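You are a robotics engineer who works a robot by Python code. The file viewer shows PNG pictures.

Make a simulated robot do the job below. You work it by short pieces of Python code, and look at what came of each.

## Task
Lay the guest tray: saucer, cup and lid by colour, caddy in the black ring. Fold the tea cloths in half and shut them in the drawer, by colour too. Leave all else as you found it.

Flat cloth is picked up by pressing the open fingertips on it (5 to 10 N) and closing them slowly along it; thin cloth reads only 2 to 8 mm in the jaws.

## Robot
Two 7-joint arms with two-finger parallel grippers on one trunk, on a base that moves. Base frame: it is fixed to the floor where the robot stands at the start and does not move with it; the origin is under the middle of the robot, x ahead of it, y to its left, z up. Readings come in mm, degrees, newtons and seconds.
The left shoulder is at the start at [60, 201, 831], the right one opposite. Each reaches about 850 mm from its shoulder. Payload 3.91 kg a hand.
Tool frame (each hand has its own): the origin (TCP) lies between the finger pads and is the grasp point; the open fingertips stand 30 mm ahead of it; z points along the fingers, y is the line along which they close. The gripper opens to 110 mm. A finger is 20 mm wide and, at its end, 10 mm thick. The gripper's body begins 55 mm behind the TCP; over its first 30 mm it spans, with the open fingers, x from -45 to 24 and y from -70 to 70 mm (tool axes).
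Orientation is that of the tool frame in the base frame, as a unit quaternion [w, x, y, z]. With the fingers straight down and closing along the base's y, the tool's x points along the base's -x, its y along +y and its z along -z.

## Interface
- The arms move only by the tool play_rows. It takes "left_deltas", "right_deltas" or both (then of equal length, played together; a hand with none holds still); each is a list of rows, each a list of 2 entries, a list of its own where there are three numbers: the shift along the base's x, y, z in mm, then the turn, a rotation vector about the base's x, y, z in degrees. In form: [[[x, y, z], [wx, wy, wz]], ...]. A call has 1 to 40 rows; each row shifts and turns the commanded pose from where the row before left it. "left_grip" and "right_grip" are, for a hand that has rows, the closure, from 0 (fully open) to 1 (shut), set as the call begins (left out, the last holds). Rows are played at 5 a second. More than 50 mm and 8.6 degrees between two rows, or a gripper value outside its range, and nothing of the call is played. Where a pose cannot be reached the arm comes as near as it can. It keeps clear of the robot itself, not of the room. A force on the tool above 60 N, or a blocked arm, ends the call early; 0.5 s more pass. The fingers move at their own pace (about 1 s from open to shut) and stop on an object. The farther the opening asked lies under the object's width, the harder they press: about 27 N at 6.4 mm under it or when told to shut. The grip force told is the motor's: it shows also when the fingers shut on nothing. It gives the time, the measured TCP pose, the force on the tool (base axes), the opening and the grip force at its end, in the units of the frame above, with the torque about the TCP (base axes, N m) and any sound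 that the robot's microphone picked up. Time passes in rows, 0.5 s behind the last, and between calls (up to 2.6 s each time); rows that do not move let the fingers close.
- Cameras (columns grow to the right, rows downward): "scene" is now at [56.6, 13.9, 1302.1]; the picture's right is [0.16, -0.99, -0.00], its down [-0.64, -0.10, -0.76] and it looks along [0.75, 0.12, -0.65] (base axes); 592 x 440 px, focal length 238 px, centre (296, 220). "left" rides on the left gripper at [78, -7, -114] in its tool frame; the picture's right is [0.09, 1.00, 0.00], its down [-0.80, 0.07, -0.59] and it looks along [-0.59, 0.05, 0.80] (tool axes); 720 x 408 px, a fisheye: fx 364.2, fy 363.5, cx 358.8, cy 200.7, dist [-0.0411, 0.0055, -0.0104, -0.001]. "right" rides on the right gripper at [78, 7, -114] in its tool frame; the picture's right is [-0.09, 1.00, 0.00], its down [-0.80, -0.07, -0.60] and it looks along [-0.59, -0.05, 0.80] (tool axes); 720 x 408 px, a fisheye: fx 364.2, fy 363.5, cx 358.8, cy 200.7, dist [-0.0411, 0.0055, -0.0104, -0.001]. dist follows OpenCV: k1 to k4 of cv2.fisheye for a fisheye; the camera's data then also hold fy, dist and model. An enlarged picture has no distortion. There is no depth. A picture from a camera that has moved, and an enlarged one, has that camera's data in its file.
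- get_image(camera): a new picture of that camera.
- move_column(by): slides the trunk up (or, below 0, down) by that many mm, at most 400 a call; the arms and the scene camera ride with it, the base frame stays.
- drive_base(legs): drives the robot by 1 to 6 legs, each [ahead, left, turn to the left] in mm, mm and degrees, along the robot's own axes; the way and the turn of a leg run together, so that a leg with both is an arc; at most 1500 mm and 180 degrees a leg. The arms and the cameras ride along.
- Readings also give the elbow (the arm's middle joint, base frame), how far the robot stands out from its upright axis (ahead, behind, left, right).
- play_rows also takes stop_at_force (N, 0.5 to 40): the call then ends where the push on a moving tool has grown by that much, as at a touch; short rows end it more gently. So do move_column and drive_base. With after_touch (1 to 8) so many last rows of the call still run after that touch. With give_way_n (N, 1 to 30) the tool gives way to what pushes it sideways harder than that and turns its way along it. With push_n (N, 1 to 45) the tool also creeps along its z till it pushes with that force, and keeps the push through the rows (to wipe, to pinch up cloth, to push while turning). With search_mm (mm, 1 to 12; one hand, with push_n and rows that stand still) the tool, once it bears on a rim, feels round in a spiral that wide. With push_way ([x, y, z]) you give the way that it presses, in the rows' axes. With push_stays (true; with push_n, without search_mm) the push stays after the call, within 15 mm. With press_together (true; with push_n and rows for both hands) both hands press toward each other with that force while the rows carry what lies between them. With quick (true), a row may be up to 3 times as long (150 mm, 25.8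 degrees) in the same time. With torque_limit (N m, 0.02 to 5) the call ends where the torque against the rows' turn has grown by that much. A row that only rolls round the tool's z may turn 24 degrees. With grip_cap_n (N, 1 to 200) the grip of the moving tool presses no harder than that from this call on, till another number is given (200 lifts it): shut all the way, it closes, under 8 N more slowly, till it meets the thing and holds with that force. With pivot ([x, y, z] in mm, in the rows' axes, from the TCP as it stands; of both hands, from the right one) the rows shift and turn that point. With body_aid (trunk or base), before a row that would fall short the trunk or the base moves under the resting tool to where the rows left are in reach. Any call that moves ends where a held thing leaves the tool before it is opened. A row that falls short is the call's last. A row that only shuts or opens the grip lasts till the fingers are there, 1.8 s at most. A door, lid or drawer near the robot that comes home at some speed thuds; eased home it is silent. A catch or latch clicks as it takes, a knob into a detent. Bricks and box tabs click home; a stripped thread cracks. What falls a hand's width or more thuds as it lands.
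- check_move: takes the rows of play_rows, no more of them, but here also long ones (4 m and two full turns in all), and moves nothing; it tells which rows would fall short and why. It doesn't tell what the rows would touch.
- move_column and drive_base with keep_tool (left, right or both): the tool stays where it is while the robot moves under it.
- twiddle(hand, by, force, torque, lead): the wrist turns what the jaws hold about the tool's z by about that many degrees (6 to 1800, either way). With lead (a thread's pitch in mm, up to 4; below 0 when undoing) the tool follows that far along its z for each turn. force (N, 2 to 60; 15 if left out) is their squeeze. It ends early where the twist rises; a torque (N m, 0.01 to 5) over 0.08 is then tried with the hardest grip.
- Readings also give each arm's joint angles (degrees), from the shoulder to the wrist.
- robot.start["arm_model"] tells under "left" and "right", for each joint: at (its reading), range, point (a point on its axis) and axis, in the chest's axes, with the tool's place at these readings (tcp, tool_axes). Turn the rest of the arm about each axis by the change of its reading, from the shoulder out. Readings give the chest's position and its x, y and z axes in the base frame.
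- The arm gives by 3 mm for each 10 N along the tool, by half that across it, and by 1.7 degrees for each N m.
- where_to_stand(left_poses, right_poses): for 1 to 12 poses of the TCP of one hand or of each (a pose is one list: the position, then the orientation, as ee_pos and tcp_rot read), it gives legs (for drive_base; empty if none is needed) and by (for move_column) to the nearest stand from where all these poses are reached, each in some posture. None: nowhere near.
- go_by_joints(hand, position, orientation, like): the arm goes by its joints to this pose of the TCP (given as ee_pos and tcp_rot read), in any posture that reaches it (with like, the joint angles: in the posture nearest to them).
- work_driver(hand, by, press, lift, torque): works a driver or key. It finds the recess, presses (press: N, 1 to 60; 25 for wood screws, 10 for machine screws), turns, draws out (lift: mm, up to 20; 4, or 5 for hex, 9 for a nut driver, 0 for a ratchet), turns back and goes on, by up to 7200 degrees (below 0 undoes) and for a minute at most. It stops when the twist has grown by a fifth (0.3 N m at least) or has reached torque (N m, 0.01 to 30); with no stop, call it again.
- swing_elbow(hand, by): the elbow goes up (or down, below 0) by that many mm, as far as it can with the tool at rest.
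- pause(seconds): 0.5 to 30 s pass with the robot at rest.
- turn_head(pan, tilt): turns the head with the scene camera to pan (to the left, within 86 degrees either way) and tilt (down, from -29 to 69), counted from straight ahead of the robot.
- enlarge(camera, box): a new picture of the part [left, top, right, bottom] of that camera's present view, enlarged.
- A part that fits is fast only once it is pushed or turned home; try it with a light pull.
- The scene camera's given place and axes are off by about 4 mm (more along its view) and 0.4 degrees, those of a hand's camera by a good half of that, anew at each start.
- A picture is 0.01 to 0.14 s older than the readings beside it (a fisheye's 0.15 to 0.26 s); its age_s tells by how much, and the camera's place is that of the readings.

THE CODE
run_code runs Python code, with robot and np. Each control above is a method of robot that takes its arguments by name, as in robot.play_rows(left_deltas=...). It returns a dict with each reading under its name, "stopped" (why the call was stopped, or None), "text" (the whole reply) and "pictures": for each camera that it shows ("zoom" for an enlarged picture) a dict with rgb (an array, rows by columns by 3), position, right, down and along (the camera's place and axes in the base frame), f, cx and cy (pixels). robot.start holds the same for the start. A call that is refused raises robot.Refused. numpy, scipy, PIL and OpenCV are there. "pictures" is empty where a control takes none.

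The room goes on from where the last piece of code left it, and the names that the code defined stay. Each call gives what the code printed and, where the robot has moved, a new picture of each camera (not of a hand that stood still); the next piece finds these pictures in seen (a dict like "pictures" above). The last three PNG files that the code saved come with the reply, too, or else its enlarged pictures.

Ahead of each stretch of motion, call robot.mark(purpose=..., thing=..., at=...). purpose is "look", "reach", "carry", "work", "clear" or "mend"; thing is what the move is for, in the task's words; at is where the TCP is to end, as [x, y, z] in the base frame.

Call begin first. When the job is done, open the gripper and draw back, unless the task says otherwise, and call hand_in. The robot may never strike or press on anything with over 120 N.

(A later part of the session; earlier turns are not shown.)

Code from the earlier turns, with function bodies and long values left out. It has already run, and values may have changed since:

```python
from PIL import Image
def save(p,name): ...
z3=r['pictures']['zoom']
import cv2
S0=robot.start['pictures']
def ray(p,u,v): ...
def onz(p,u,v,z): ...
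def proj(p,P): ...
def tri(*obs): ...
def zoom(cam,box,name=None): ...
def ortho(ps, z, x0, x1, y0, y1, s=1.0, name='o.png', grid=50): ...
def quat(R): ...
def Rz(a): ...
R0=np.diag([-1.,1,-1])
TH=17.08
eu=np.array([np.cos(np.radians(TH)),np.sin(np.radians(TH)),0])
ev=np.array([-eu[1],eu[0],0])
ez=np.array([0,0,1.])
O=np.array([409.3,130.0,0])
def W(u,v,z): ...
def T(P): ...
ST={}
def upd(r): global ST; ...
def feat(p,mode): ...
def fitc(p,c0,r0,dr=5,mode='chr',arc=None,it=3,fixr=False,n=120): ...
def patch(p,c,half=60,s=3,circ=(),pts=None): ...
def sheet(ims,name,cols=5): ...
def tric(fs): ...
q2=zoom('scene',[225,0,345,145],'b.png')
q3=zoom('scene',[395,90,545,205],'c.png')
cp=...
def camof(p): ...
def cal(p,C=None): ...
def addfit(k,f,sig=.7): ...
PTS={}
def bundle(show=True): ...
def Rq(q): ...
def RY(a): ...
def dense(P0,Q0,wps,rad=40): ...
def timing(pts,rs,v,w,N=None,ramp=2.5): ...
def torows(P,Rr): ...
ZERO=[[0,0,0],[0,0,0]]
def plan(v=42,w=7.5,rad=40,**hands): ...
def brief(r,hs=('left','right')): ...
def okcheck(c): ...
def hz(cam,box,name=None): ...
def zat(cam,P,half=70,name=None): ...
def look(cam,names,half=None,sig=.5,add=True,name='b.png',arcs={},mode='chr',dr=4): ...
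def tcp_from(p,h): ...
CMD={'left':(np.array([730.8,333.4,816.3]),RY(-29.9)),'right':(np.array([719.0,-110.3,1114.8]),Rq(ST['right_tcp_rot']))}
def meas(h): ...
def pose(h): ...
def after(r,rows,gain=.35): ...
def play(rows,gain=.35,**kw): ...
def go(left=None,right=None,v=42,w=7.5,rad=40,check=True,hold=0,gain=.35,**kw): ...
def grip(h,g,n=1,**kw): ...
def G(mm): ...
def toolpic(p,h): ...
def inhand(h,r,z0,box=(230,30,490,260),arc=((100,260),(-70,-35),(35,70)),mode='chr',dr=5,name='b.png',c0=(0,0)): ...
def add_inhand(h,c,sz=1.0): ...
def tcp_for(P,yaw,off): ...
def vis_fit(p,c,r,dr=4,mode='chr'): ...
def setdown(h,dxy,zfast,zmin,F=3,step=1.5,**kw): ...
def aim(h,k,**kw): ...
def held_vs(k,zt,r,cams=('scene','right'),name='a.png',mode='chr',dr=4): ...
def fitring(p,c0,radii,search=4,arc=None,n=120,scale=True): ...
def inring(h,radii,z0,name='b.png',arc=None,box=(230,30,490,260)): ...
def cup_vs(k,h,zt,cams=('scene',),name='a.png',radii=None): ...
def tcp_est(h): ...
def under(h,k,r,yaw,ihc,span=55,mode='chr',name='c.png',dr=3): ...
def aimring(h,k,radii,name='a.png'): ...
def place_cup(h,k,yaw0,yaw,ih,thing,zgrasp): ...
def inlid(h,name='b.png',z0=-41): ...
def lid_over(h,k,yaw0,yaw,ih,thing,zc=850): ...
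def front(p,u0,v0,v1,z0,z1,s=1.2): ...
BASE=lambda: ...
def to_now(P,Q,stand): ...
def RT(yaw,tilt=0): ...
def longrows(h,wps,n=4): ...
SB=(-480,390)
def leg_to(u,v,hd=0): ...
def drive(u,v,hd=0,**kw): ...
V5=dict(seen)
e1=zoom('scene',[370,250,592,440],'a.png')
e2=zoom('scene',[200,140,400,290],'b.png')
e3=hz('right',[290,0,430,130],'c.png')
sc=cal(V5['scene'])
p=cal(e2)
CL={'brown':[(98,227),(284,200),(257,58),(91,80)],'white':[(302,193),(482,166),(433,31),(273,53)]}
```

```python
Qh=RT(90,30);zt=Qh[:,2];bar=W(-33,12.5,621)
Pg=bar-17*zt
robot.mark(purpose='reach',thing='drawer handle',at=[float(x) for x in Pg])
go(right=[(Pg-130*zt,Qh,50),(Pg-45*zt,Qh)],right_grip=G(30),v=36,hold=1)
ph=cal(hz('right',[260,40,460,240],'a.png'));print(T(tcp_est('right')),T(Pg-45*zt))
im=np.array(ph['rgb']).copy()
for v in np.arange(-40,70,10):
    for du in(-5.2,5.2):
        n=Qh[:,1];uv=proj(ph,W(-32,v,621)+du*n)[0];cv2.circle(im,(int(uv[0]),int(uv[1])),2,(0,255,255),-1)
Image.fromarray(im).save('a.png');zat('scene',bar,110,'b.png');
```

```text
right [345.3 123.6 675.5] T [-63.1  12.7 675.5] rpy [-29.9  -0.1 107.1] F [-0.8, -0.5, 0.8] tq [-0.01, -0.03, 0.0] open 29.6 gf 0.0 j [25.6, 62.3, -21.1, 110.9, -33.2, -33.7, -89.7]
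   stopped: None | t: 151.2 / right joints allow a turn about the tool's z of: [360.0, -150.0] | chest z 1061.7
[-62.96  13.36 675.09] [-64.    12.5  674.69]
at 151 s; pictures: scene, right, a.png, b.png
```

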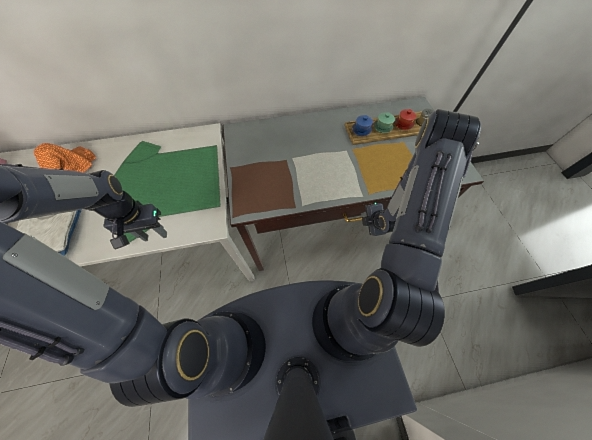

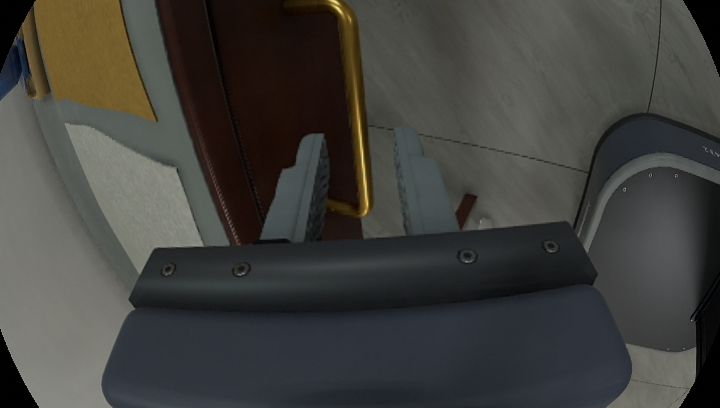

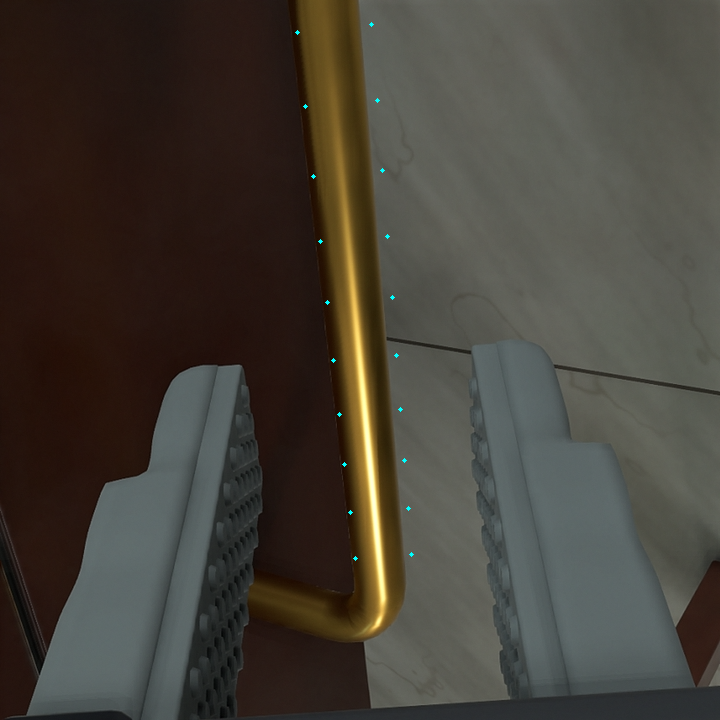

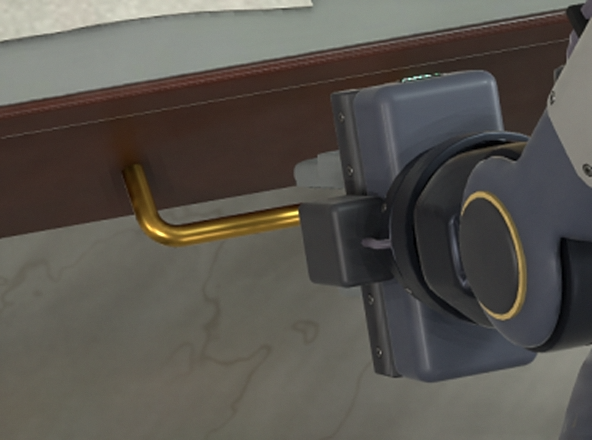

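```python
ps=cal(zat('scene',bar,170,'b.png'));P,Q=meas('right')
im=np.array(ps['rgb']).copy()
for t,c in(([0,0,0],(255,0,0)),([78,7,-114],(0,255,0)),([-78,7,-114],(0,0,255)),([0,0,-205],(255,255,0)),([-45,70,-55],(0,255,255)),([24,70,-55],(255,0,255))):
    uv=proj(ps,P+Q@np.array(t,float))[0];cv2.circle(im,(int(uv[0]),int(uv[1])),4,c,-1)
Image.fromarray(im).save('b.png');print(T(ph['position']),T(P),Q[:,0]@ev)
```

```text
[-126.51  -64.56  770.95] [-63.06  12.68 675.5 ] -0.9999993729413932
at 151 s; pictures: b.png
```

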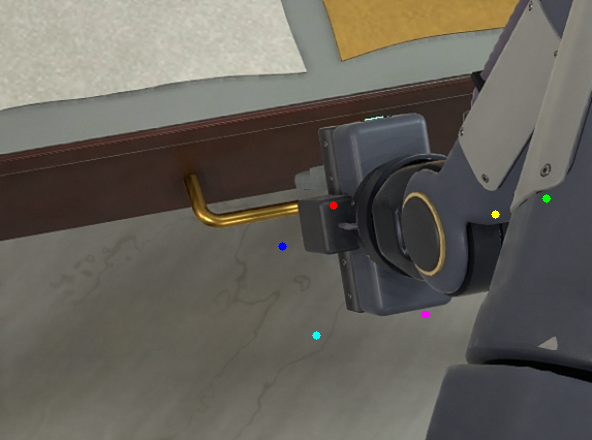

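```python
def marks(ps,P,Q):
    im=np.array(ps['rgb']).copy()
    for t,c in(([0,0,0],(255,0,0)),([78,0,-114],(0,255,0)),([-78,0,-114],(0,0,255)),([0,0,-205],(255,255,0)),([-45,70,-55],(0,255,255)),([-45,-70,-55],(0,255,255)),([24,70,-55],(255,0,255)),([24,-70,-55],(255,0,255))):
        uv=proj(cal(ps),P+Q@np.array(t,float))[0];cv2.circle(im,(int(uv[0]),int(uv[1])),4,c,-1)
    return im
pl=zat('scene',meas('left')[0]+[0,0,80],150)
sheet([marks(q2,np.array([757.5,252.6,1159.3]),R0),marks(q3,np.array([719,-110.3,1114.8]),R0),marks(pl,*meas('left')),marks(ps,*meas('right'))],'a.png',2)
```

```text
at 151 s; pictures: a.png
```

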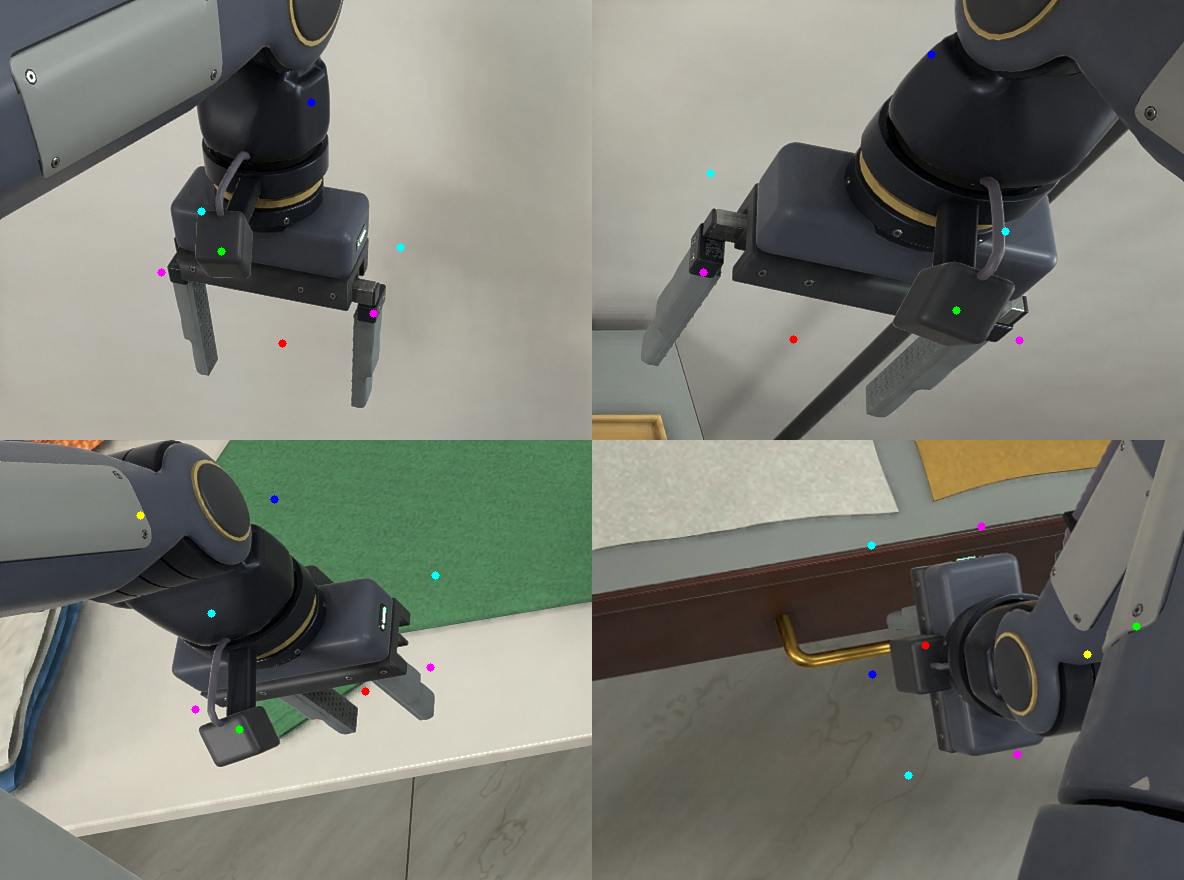

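```python
Pg=W(-32,12.5,621)-17*zt
r=go(right=[(Pg,Qh)],v=16,hold=1);assert not r['stopped'] and np.linalg.norm(r['right_force'])<4
grip('right',1,grip_cap_n=30);print(ST['right_opening']);assert 5<ST['right_opening']<13
robot.mark(purpose='work',thing='drawer',at=[float(x) for x in Pg-250*eu])
r=play({'right_deltas':[[[float(x) for x in -5*eu],[0,0,0]]]*5},stop_at_force=30)
zoom('scene',[230,160,450,300],'a.png');
```

```text
right [366.8 130.7 635.3] T [-40.4  13.2 635.3] rpy [-29.9  -0.1 107.1] F [0.2, -0.4, -0.1] tq [-0.01, 0.0, 0.01] open 29.6 gf 0.0 j [26.0, 69.3, -19.9, 102.2, -32.1, -31.9, -88.4]
   stopped: None | t: 152.7 / right joints allow a turn about the tool's z of: [360.0, -150.0] | chest z 1061.7
right [368.5 131.4 634.7] T [-38.6  13.3 634.7] rpy [-30.7   0.2 107.3] F [2.1, 0.5, 1.9] tq [-0.05, -0.02, 0.07] open 9.7 gf 27.4 j [26.0, 69.5, -20.1, 102.3, -31.8, -32.9, -88.8]
   stopped: None | t: 153.5 / right joints allow a turn about the tool's z of: [360.0, -150.0] | chest z 1061.7
9.7
right [344.7 124.5 636.1] T [-63.4  13.7 636.1] rpy [-30.8   0.1 107.3] F [4.7, 3.1, 1.6] tq [-0.09, -0.16, 0.12] open 9.7 gf 26.5 j [27.4, 69.5, -21.0, 106.0, -31.6, -37.2, -91.0]
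   stopped: None | t: 155.0 / right joints allow a turn about the tool's z of: [360.0, -150.0] | chest z 1061.5
at 155 s; pictures: scene, right, a.png
```

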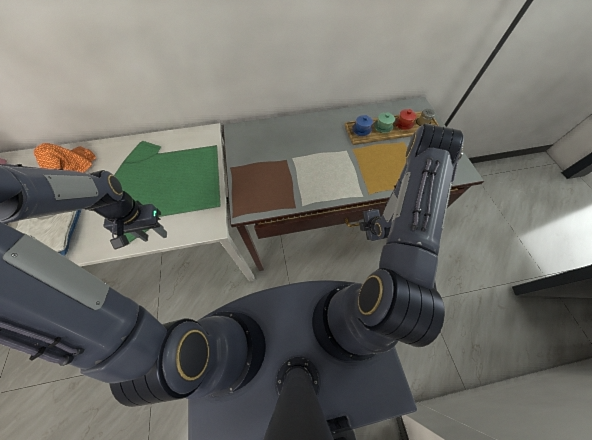

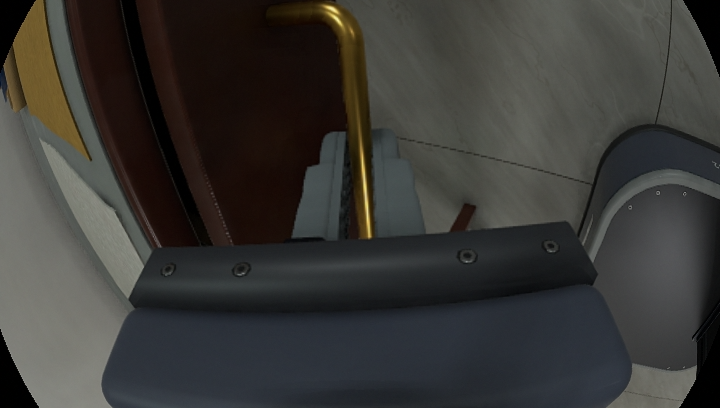

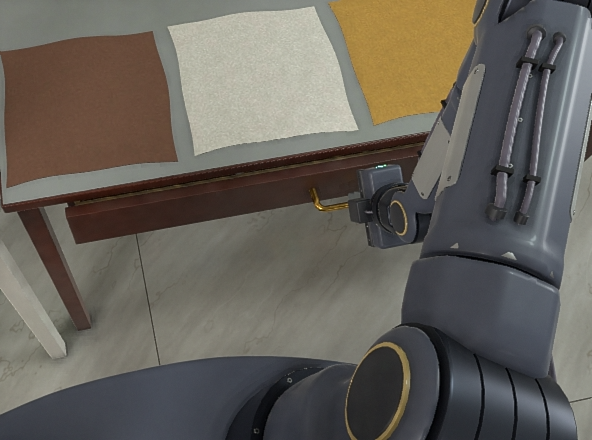

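```python
P,Q=CMD['right']
r=go(right=[(P-115*eu,Q)],v=14,gain=0)
zoom('scene',[230,160,450,300],'a.png');
```

```text
right [236.4  91.9 635.4] T [-176.5   14.4  635.4] rpy [-30.4   0.1 107.3] F [4.0, 5.0, -6.2] tq [-0.05, -0.09, 0.17] open 9.7 gf 27.2 j [35.9, 71.6, -26.3, 119.1, -35.1, -54.8, -99.1]
   stopped: None | t: 157.5 / right joints allow a turn about the tool's z of: [360.0, -130.0] | chest z 1059.6
at 158 s; pictures: scene, right, a.png
```

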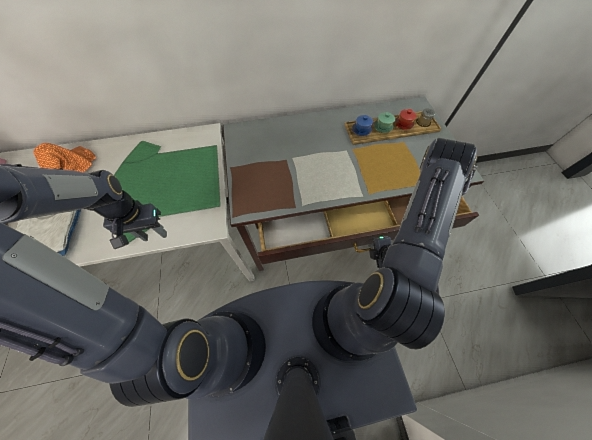

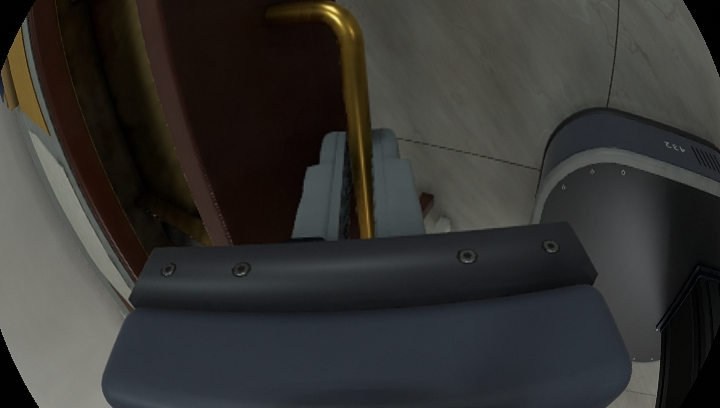

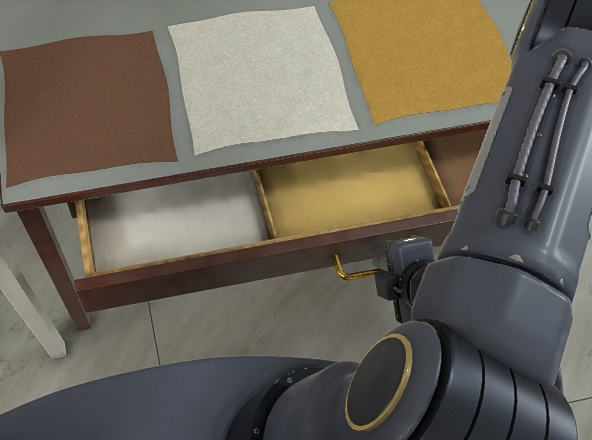

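```python
d=-12*eu+np.array([0,0,-.1])+.08*ev
rows={'right_deltas':[[[float(x) for x in d],[0,0,0]]]*10}
c=robot.check_move(**rows);print(c['text']);assert okcheck(c)
r=play(rows,gain=0,stop_at_force=14)
d1=zoom('scene',[235,170,475,320],'a.png');
```

```text
every row is in reach
right [119.5  55.9 634.6] T [-298.8   14.3  634.6] rpy [-30.5   0.1 107.2] F [5.8, -0.4, -2.6] tq [0.03, -0.07, 0.2] open 9.7 gf 26.7 j [50.7, 78.4, -34.6, 125.1, -45.1, -72.9, -108.1]
   stopped: None | t: 162.8 / right joints allow a turn about the tool's z of: [360.0, -110.0] | chest z 1060.9
at 163 s; pictures: scene, right, a.png
```

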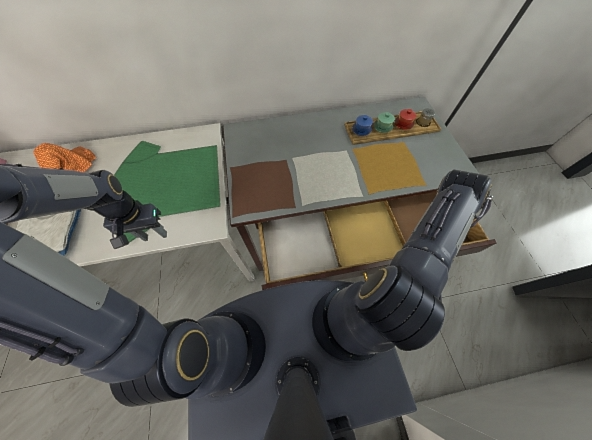

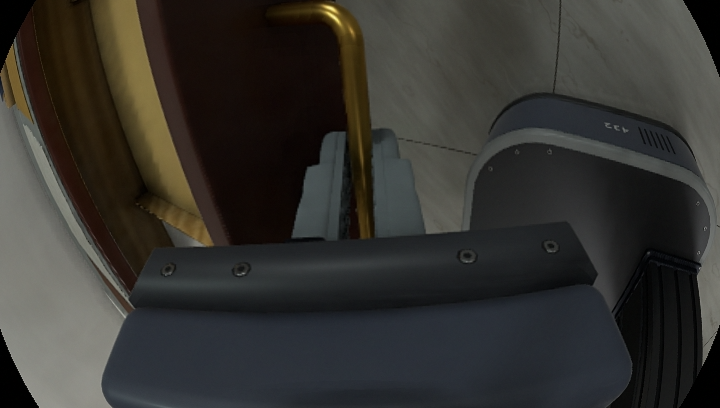

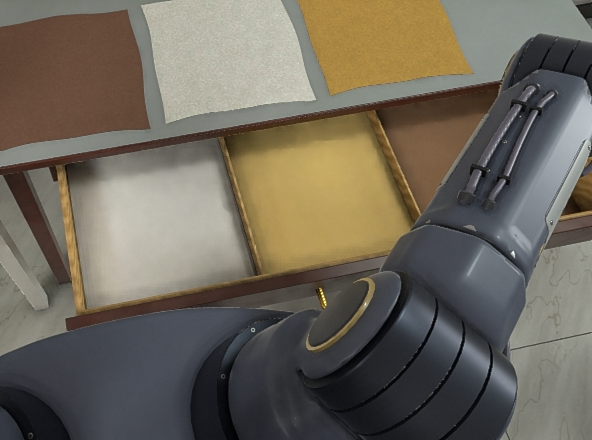

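```python
d2=hz('right',[10,60,250,260]);g=(255*(d2['rgb']/255.)**.55).astype(np.uint8);Image.fromarray(g).save('b.png')
d3=zoom('scene',[250,200,360,285],'a.png');d4=zoom('scene',[350,180,500,290],'c.png')
```

```text
at 163 s; pictures: b.png, a.png, c.png
```

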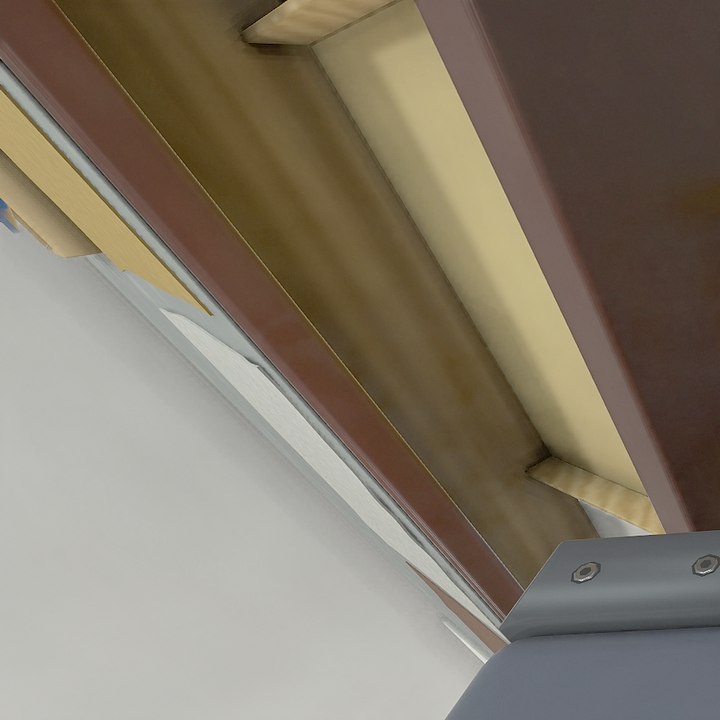

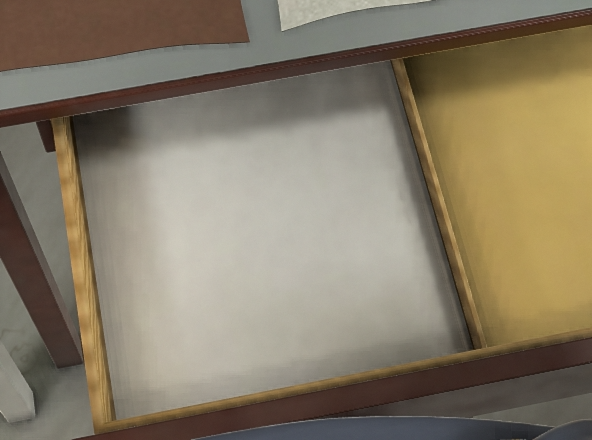

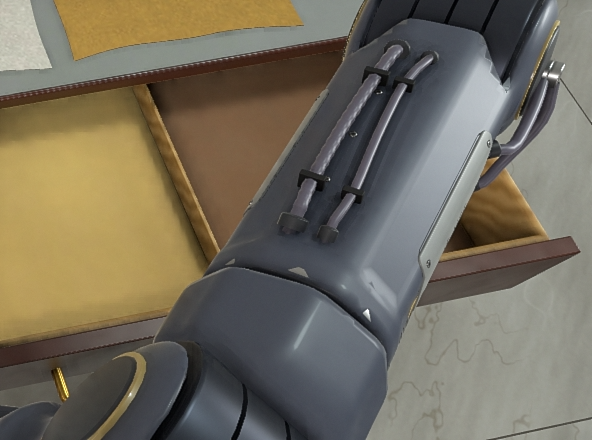

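```python
def vz(obs):
    A=[];b=[]
    for p,u,v in obs:
        o,d=ray(cal(p),u,v);o=T(o)[1:];d=np.array([d@ev,d[2]]);n=np.array([-d[1],d[0]])/np.hypot(*d);A.append(n);b.append(n@o)
    x=np.linalg.lstsq(np.array(A),np.array(b),rcond=None)[0];return x,T(onz(cal(obs[0][0]),obs[0][1],obs[0][2],x[1]))
print('left divider top right edge',vz([(d2,530,470),(d3,403,58),(d3,485,347)]))
print('right divider top left edge',vz([(d2,245,42),(d4,137,86),(d4,214,255)]))
print('right divider foot',vz([(d2,313,45),(d4,133,90),(d4,208,262)]))
for z in(585,590,595,600):
    print(z,'back corners',T(onz(cal(d2),552,456,z)),T(onz(cal(d2),313,45,z)),'| left wall foot',T(onz(cal(d3),73,120,z))[1],T(onz(cal(d3),116,415,z))[1],'| div foot',T(onz(cal(d3),391,62,z))[1],'| right wall foot',T(onz(cal(d4),463,222,z))[1])
for z in(660,665,670,675): print(z,'side tops',T(onz(cal(d3),67,118,z)),T(onz(cal(d3),106,424,z)),T(onz(cal(d4),535,238,z)),'front',T(onz(cal(d4),580,251,z)),T(onz(cal(d3),400,381,z)),T(onz(cal(d3),400,361,z)))
```

```text
left divider top right edge (array([151.6 , 609.33]), array([ 67.83, 151.6 , 609.33]))
right divider top left edge (array([-167.29,  525.34]), array([ 399.73, -167.38,  525.34]))
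right divider foot (array([-114.46,  606.8 ]), array([  13.12, -114.46,  606.8 ]))
585 back corners [ 79.43 155.85 585.  ] [  78.66 -123.4   585.  ] | left wall foot 430.7703801694459 430.87520121499404 | div foot 155.41775850697164 | right wall foot -411.29705325772017
590 back corners [ 64.37 148.4  590.  ] [  63.63 -121.35  590.  ] | left wall foot 430.4598429651974 430.5640930590496 | div foot 156.60704460166994 | right wall foot -407.0209177500362
595 back corners [ 49.3  140.95 595.  ] [  48.59 -119.3   595.  ] | left wall foot 430.14930576094906 430.2529849031052 | div foot 157.79633069636827 | right wall foot -402.7447822423521
600 back corners [ 34.24 133.5  600.  ] [  33.56 -117.25  600.  ] | left wall foot 429.83876855670053 429.9418767471608 | div foot 158.9856167910666 | right wall foot -398.46864673466797
660 side tops [  7.01 430.43 660.  ] [-231.47  433.78  660.  ] [-233.22 -406.73  660.  ] front [-254.02 -441.62  660.  ] [-241.67  229.83  660.  ] [-227.99  226.31  660.  ]
665 side tops [  4.32 430.09 665.  ] [-232.74  433.42  665.  ] [-234.49 -402.1   665.  ] front [-255.16 -436.78  665.  ] [-242.88  230.69  665.  ] [-229.28  227.19  665.  ]
670 side tops [  1.63 429.76 670.  ] [-234.01  433.07  670.  ] [-235.75 -397.47  670.  ] front [-256.3  -431.95  670.  ] [-244.1   231.54  670.  ] [-230.58  228.06  670.  ]
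675 side tops [ -1.05 429.42 675.  ] [-235.28  432.71  675.  ] [-237.01 -392.84  675.  ] front [-257.44 -427.11  675.  ] [-245.31  232.39  675.  ] [-231.87  228.93  675.  ]
at 163 s; pictures: none, as the robot has not moved
```

```python
def tortho(ps,z,u0,u1,v0,v1,s=2.0,name=None,grid=0,gam=1.0):
    H=int((u1-u0)*s);Wd=int((v1-v0)*s)
    U,V=np.meshgrid(u1-(np.arange(H)+.5)/s,v1-(np.arange(Wd)+.5)/s,indexing='ij')
    P=O+U.ravel()[:,None]*eu+V.ravel()[:,None]*ev+z*ez;out=np.zeros((H,Wd,3),np.uint8)
    for p in ps:
        p=cal(p);uv=proj(p,P).reshape(H,Wd,2).astype(np.float32);im=np.ascontiguousarray(p['rgb']).astype(np.uint8)
        m=(uv[...,0]>=0)&(uv[...,0]<im.shape[1]-1)&(uv[...,1]>=0)&(uv[...,1]<im.shape[0]-1)&(((P-p['position'])@p['along']).reshape(H,Wd)>0)
        out[m]=cv2.remap(im,uv[...,0],uv[...,1],cv2.INTER_CUBIC)[m]
    if gam!=1: out=(255*(out/255.)**gam).astype(np.uint8)
    if grid:
        ov=out.copy()
        for x in range(int(np.ceil(u0/grid)*grid),int(u1),grid):
            r=int((u1-x)*s);cv2.line(ov,(0,r),(Wd,r),(0,255,255),1)
            for o in(out,ov):cv2.putText(o,str(x),(2,r-2),0,.4,(0,255,255),1)
        for y in range(int(np.ceil(v0/grid)*grid),int(v1),grid):
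            c=int((v1-y)*s);cv2.line(ov,(c,0),(c,H),(0,255,255),1)
            for o in(out,ov):cv2.putText(o,str(y),(c+2,H-4),0,.4,(0,255,255),1)
        out=cv2.addWeighted(out,.8,ov,.2,0)
    if name: Image.fromarray(out).save(name)
    return out
CC={'brown':404,'white':129,'yellow':-146};outl={};ims=[]
for k,vc in CC.items():
    p=zat('scene',W(152,vc,700),175);s=2.0
    im=tortho([p],700,5,300,vc-140,vc+140,s);lab=cv2.cvtColor(cv2.GaussianBlur(im,(0,0),1.2),cv2.COLOR_RGB2LAB).astype(float)
    c0=np.median(lab[200:400,200:400].reshape(-1,3),0);bg=np.median(lab[-14:-6,100:400].reshape(-1,3),0);d=(c0-bg)*([1,1,1] if k=='white' else [0,1,1])
    m=(((lab-bg)@d)/(d@d)>.55).astype(np.uint8);n,l=cv2.connectedComponents(m);m=(l==l[300,280]).astype(np.uint8)
    ct=max(cv2.findContours(m,cv2.RETR_EXTERNAL,cv2.CHAIN_APPROX_NONE)[0],key=len)[:,0];outl[k]=np.stack([300-(ct[:,1]+.5)/s,vc+140-(ct[:,0]+.5)/s],1)
    cv2.polylines(im,[ct],True,(255,0,255),1);ims.append(im)
    for dv in(-110,-75,-37,0,37,75,110):
        col=np.where(m[:,int((140-dv)*s)])[0];a,b=300-col.max()/s,300-col.min()/s;print(k,vc+dv,'u',a,b,'mid',(a+b)/2)
    for u in(45,100,152,205,260):
        row=np.where(m[int((300-u)*s)])[0];a,b=vc+140-row.max()/s,vc+140-row.min()/s;print('   u',u,'v',a,b,'mid',(a+b)/2)
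sheet(ims,'a.png',3)
```

```text
brown 294 u 25.5 275.5 mid 150.5
brown 329 u 31.0 276.5 mid 153.75
brown 367 u 33.0 282.5 mid 157.75
brown 404 u 32.5 285.5 mid 159.0
brown 441 u 34.5 283.5 mid 159.0
brown 479 u 35.5 280.5 mid 158.0
brown 514 u 31.5 280.5 mid 156.0
   u 45 v 284.5 531.0 mid 407.75
   u 100 v 281.0 529.0 mid 405.0
   u 152 v 274.0 527.5 mid 400.75
   u 205 v 274.5 522.5 mid 398.5
   u 260 v 277.5 523.5 mid 400.5
white 19 u 26.0 276.0 mid 151.0
white 54 u 31.0 277.0 mid 154.0
white 92 u 33.5 282.5 mid 158.0
white 129 u 33.5 286.0 mid 159.75
white 166 u 35.0 283.5 mid 159.25
white 204 u 36.0 281.0 mid 158.5
white 239 u 32.0 280.0 mid 156.0
   u 45 v 8.5 256.0 mid 132.25
   u 100 v 5.0 253.5 mid 129.25
   u 152 v -1.5 252.0 mid 125.25
   u 205 v -1.0 247.0 mid 123.0
   u 260 v 1.5 248.5 mid 125.0
yellow -256 u 25.5 275.5 mid 150.5
yellow -221 u 30.5 277.0 mid 153.75
yellow -183 u 33.0 283.0 mid 158.0
yellow -146 u 32.0 286.0 mid 159.0
yellow -109 u 34.0 284.0 mid 159.0
yellow -71 u 35.0 280.5 mid 157.75
yellow -36 u 31.0 280.5 mid 155.75
   u 45 v -267.0 -19.0 mid -143.0
   u 100 v -270.5 -21.5 mid -146.0
   u 152 v -277.5 -23.0 mid -150.25
   u 205 v -276.5 -28.0 mid -152.25
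   u 260 v -274.0 -26.5 mid -150.25
at 163 s; pictures: a.png
```

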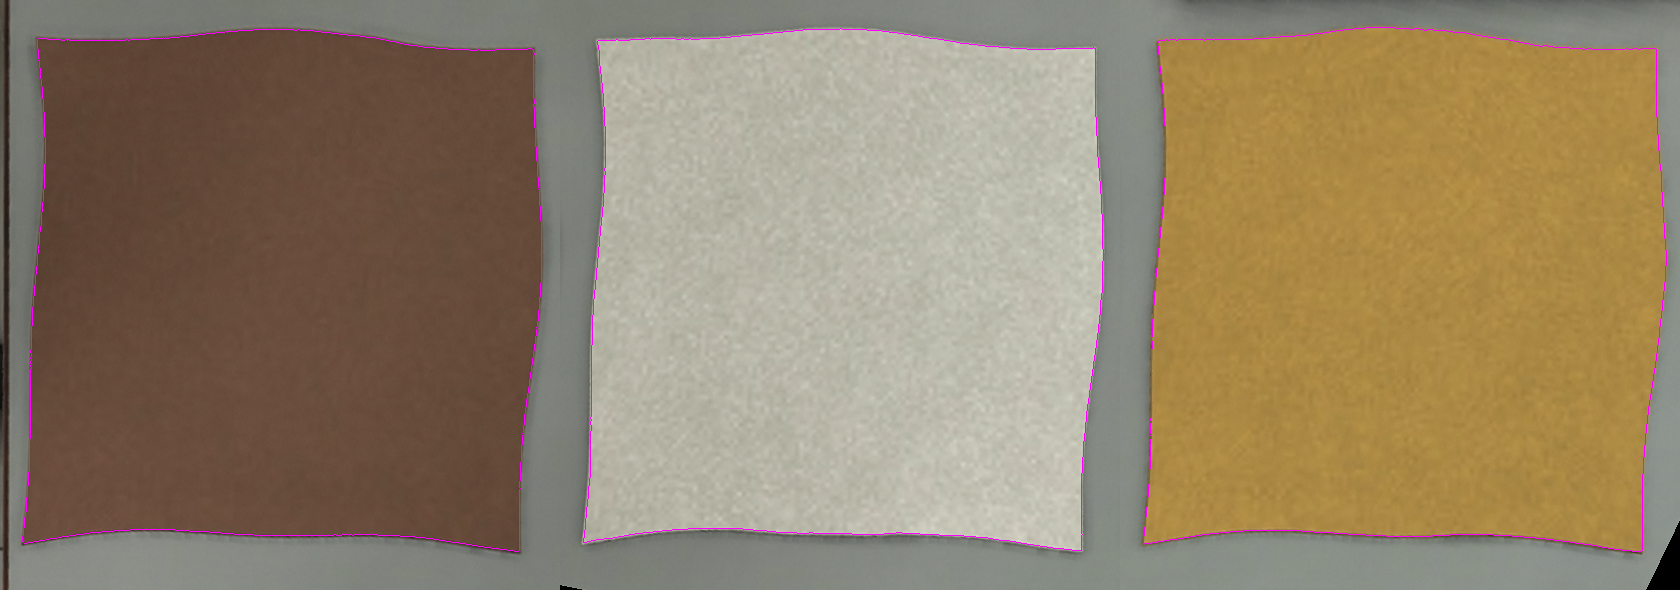

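```python
CC={'brown':402.5,'white':127,'yellow':-148.5};BAY={'white':294.5,'yellow':14,'brown':-268.5};HS=78
QL,QR=RT(-90),RT(90)
def pair(u,vc,z,du=0): return (W(u+du,vc+HS,z),QL),(W(u-du,vc-HS,z),QR)
P,Q=CMD['right'];zt=Q[:,2]
L1,R1=pair(155,CC['brown'],800,2);L2,R2=pair(155,CC['brown'],739,2)
mv=dict(right=[(P-60*zt,Q,30),(W(-260,14,800),RT(90,15),80),(W(-20,150,830),QR,80),(*R1,35),R2],left=[(W(60,590,880),RT(-60),80),(*L1,35),L2])
go(**mv,check='only')
# laying poses relative to the robot, for the planned side offsets
b=BASE();ub,vb=T([b[0],b[1],0])[:2]
for off in(-98,0,60):
    seq=[pair(155,CC['brown'],840),pair(-45+ub+460,vb+off,850),pair(-45+ub+460,vb+off,716),pair(-160+ub+460,vb+off,624),pair(-190+ub+460,vb+off,624),pair(-190+ub+460,vb+off,760)]
    rl=longrows('left',[w[:2] for w in mv['left']],2);rr=longrows('right',[w[:2] for w in mv['right']],2);rl=[ZERO]*(len(rr)-len(rl))+rl
    sv=dict(CMD);CMD['left'],CMD['right']=L2,R2
    rl+=longrows('left',[s[0] for s in seq],3);rr+=longrows('right',[s[1] for s in seq],3);CMD.update(sv)
    print(off,robot.check_move(left_deltas=rl,right_deltas=rr)['text'])
```

```text
every row is in reach
-98 every row is in reach
0 every row is in reach
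60 every row is in reach
at 163 s; pictures: scene
```

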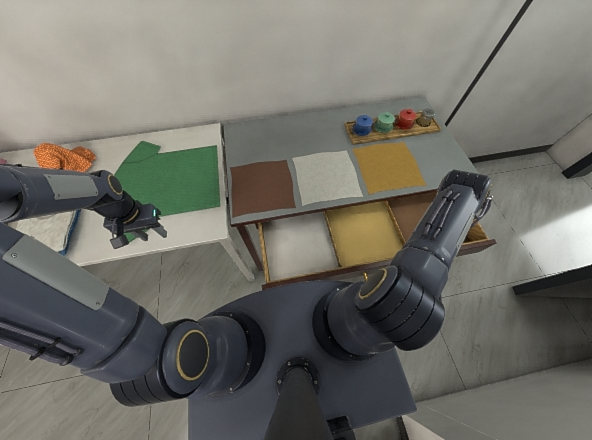

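```python
robot.mark(purpose='clear',thing='drawer handle',at=[float(x) for x in P-60*zt])
grip('right',G(30))
robot.mark(purpose='reach',thing='brown tea cloth',at=[float(x) for x in R2[0]])
L1,R1=pair(155,CC['brown'],785,2)
r=go(right=mv['right'][:3]+[R1],left=[mv['left'][0],L1],left_grip=G(56))
zat('scene',W(155,402,720),200,'a.png');
```

```text
right [117.7  55.9 635.6] T [-300.5   14.8  635.6] rpy [-30.3   0.1 107.3] F [0.2, -0.2, -0.3] tq [0.02, 0.04, 0.03] open 29.8 gf 0.0 j [50.6, 78.3, -34.6, 125.1, -45.2, -72.8, -108.0]
   stopped: None | t: 163.9 / right joints allow a turn about the tool's z of: [360.0, -110.0] | chest z 1060.9
left [416.9 634.2 783.3] T [155.4 479.7 783.3] rpy [ -0.1  -0.1 -72.8] F [0.5, -0.7, -0.4] tq [0.0, 0.0, 0.01] open 55.7 gf 0.1 j [-6.7, 76.9, 3.8, 48.9, -27.5, 59.9, -68.0]
right [458.2 488.  785.8] T [151.9 327.8 785.8] rpy [  0.1   0.1 107.2] F [-0.3, -0.6, 0.0] tq [-0.01, 0.0, -0.01] open 29.8 gf 0.2 j [-8.2, 77.4, 5.3, 49.0, -28.9, 60.6, -63.8]
   stopped: None | t: 168.4 / left joints allow a turn about the tool's z of: [110.0, -270.0] / right joints allow a turn about the tool's z of: [260.0, -120.0] | chest z 1061.0
at 168 s; pictures: scene, right, left, a.png
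```

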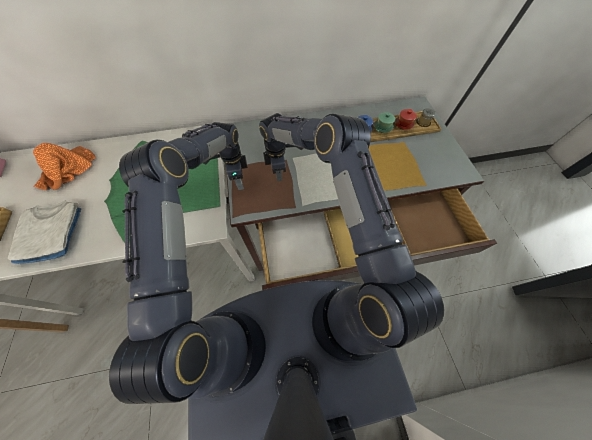

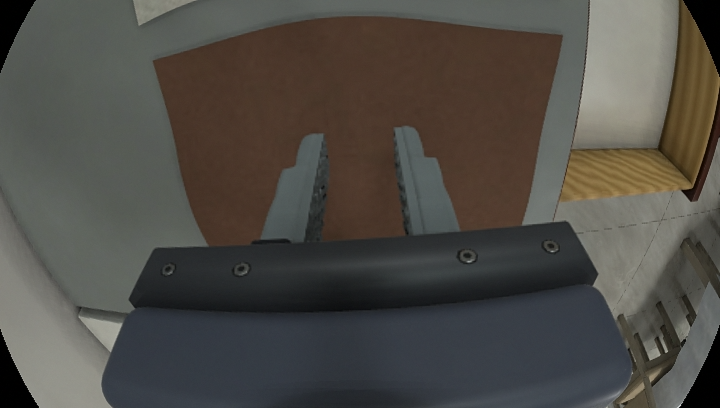

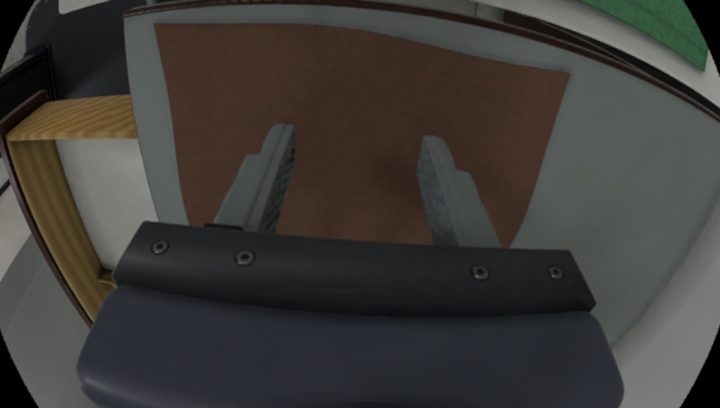

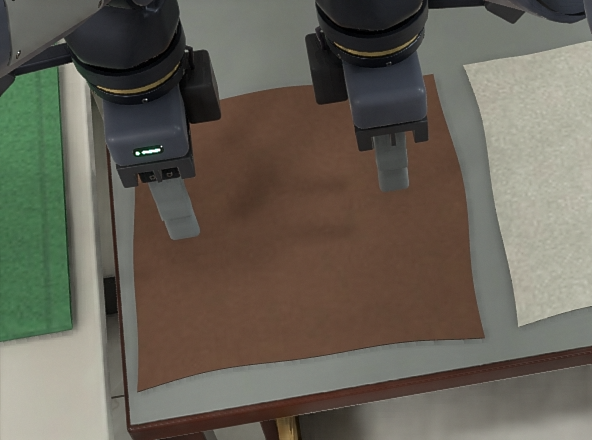

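```python
for h,pts in(('right',[(153,60),(562,35)]),('left',[(155,23),(570,72)])):
    p=dict(seen[h]);p['cam']=h;c=[T(onz(cal(p),u,v,700)) for u,v in pts];print(h,c,'mid u',(c[0][0]+c[1][0])/2,'tcp',T(tcp_from(p,h)[0]))
L2,R2=pair(155,CC['brown'],736,2)
r=go(left=[L2],right=[R2],v=16,right_grip=G(56),hold=1)
assert not r['stopped']
robot.mark(purpose='work',thing='brown tea cloth',at=[float(x) for x in W(153,324,731)])
r=play({'left_deltas':[ZERO]*6,'right_deltas':[ZERO]*6},push_n=7)
print(r['text'])
```

```text
right [array([276.43, 277.99, 700.  ]), array([ 24.49, 284.72, 700.  ])] mid u 150.46105898410596 tcp [151.39 329.19 785.57]
left [array([ 30.49, 532.92, 700.  ]), array([281.45, 525.93, 700.  ])] mid u 155.97346637517956 tcp [155.27 478.97 781.72]
left [418.3 635.5 735.9] T [157.1 480.6 735.9] rpy [ -0.   -0.2 -72.8] F [0.1, 0.0, 0.3] tq [-0.05, -0.01, 0.0] open 55.7 gf 0.0 j [-5.3, 82.7, 3.3, 45.2, -27.9, 57.3, -68.7]
right [458.4 484.9 736.4] T [151.2 324.8 736.4] rpy [  0.2  -0.  107.1] F [-0.2, 0.0, -0.3] tq [-0.01, -0.05, -0.01] open 55.7 gf 0.2 j [-6.6, 83.1, 4.6, 46.0, -29.4, 57.4, -64.4]
   stopped: None | t: 170.0 / left joints allow a turn about the tool's z of: [110.0, -260.0] / right joints allow a turn about the tool's z of: [260.0, -110.0] | chest z 1061.0
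left [418.  636.  733.8] T [156.9 481.1 733.8] rpy [  0.1  -0.2 -72.9] F [1.5, -0.9, 5.8] tq [-0.02, 0.07, -0.02] open 55.7 gf 0.0 j [-5.2, 83.4, 3.4, 44.5, -27.9, 57.2, -68.8]
right [459.8 486.8 733. ] T [153.1 326.2 733. ] rpy [ -0.   -0.2 107.2] F [-3.0, -0.1, 8.7] tq [0.06, -0.04, 0.02] open 55.6 gf 0.0 j [-6.5, 83.8, 4.6, 45.2, -29.4, 57.3, -64.6]
   stopped: None | t: 171.5 / left joints allow a turn about the tool's z of: [110.0, -260.0] / right joints allow a turn about the tool's z of: [260.0, -110.0] | chest z 1060.4
t: 171.5
left_ee_pos: [418.0, 636.0, 733.8]
left_tcp_rot: [0.002, 0.594, 0.804, 0.0]
left_force: [1.5, -0.9, 5.8]
left_mean force: [-1.14, -0.46, 5.47]
left_ft_torque: [-0.02, 0.07, -0.02]
left_opening: 55.7
left_gripper_force: 0.0
left_joint angles: [-5.2, 83.4, 3.4, 44.5, -27.9, 57.2, -68.8]
left_elbow: [153.2, 655.2, 1106.8]
right_ee_pos: [459.8, 486.8, 733.0]
right_tcp_rot: [-0.001, 0.805, -0.594, -0.001]
right_force: [-3.0, -0.1, 8.7]
right_mean force: [-1.9, -0.11, 5.67]
right_ft_torque: [0.06, -0.04, 0.02]
right_opening: 55.6
right_gripper_force: 0.0
right_joint angles: [-6.5, 83.8, 4.6, 45.2, -29.4, 57.3, -64.6]
right_elbow: [265.9, 311.1, 1107.3]
left joints allow a turn about the tool's z of: [110.0, -260.0]
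right joints allow a turn about the tool's z of: [260.0, -110.0]
trunk travel left (down, up): [-505.0, 85.0]
robot x, y, heading: [-167.5, 358.0, 17.8]
stands out: [697.0, 287.0, 287.0, 287.0]
chest position: [-163.4, 357.5, 1060.4]
chest axes: [[0.9519, 0.3063, -0.002], [-0.3063, 0.9519, -0.0001], [0.0019, 0.0007, 1.0]]
head pan, tilt: [-12.0, 62.1]
at 171 s; pictures: scene, right, left
```

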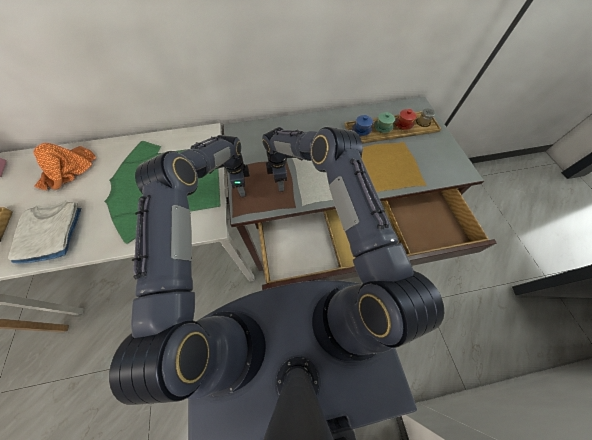

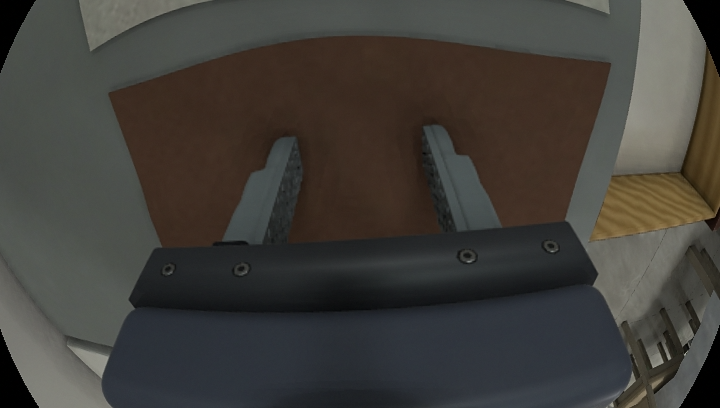

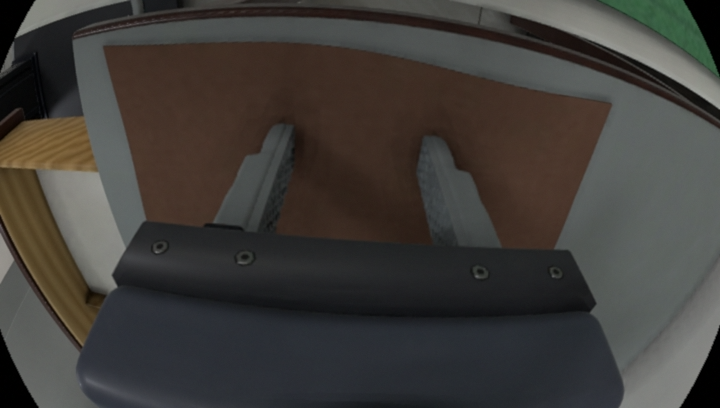

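```python
r=play({'left_deltas':[ZERO]*8,'right_deltas':[ZERO]*8},gain=1,push_n=7,left_grip=1,right_grip=1,grip_cap_n=22)
zat('scene',W(155,402,720),200,'a.png');hz('left',[230,20,490,250],'b.png');hz('right',[230,20,490,250],'c.png');
```

```text
left [418.8 635.1 733.6] T [157.4 480.  733.6] rpy [  0.5  -0.2 -72.9] F [0.9, 0.4, 7.4] tq [-0.02, -0.04, 0.02] open 2.2 gf 26.9 j [-5.2, 83.2, 3.2, 44.9, -27.9, 56.7, -68.5]
right [461.3 485.1 733.3] T [154.  324.2 733.3] rpy [ -0.1  -0.1 106.8] F [0.9, -0.1, 6.5] tq [0.06, -0.04, -0.03] open 2.3 gf 26.8 j [-6.5, 83.7, 4.6, 45.3, -29.4, 57.0, -64.4]
   stopped: None | t: 175.2 / left joints allow a turn about the tool's z of: [110.0, -260.0] / right joints allow a turn about the tool's z of: [260.0, -110.0] | chest z 1061.0
at 175 s; pictures: scene, right, left, a.png, b.png, c.png
```

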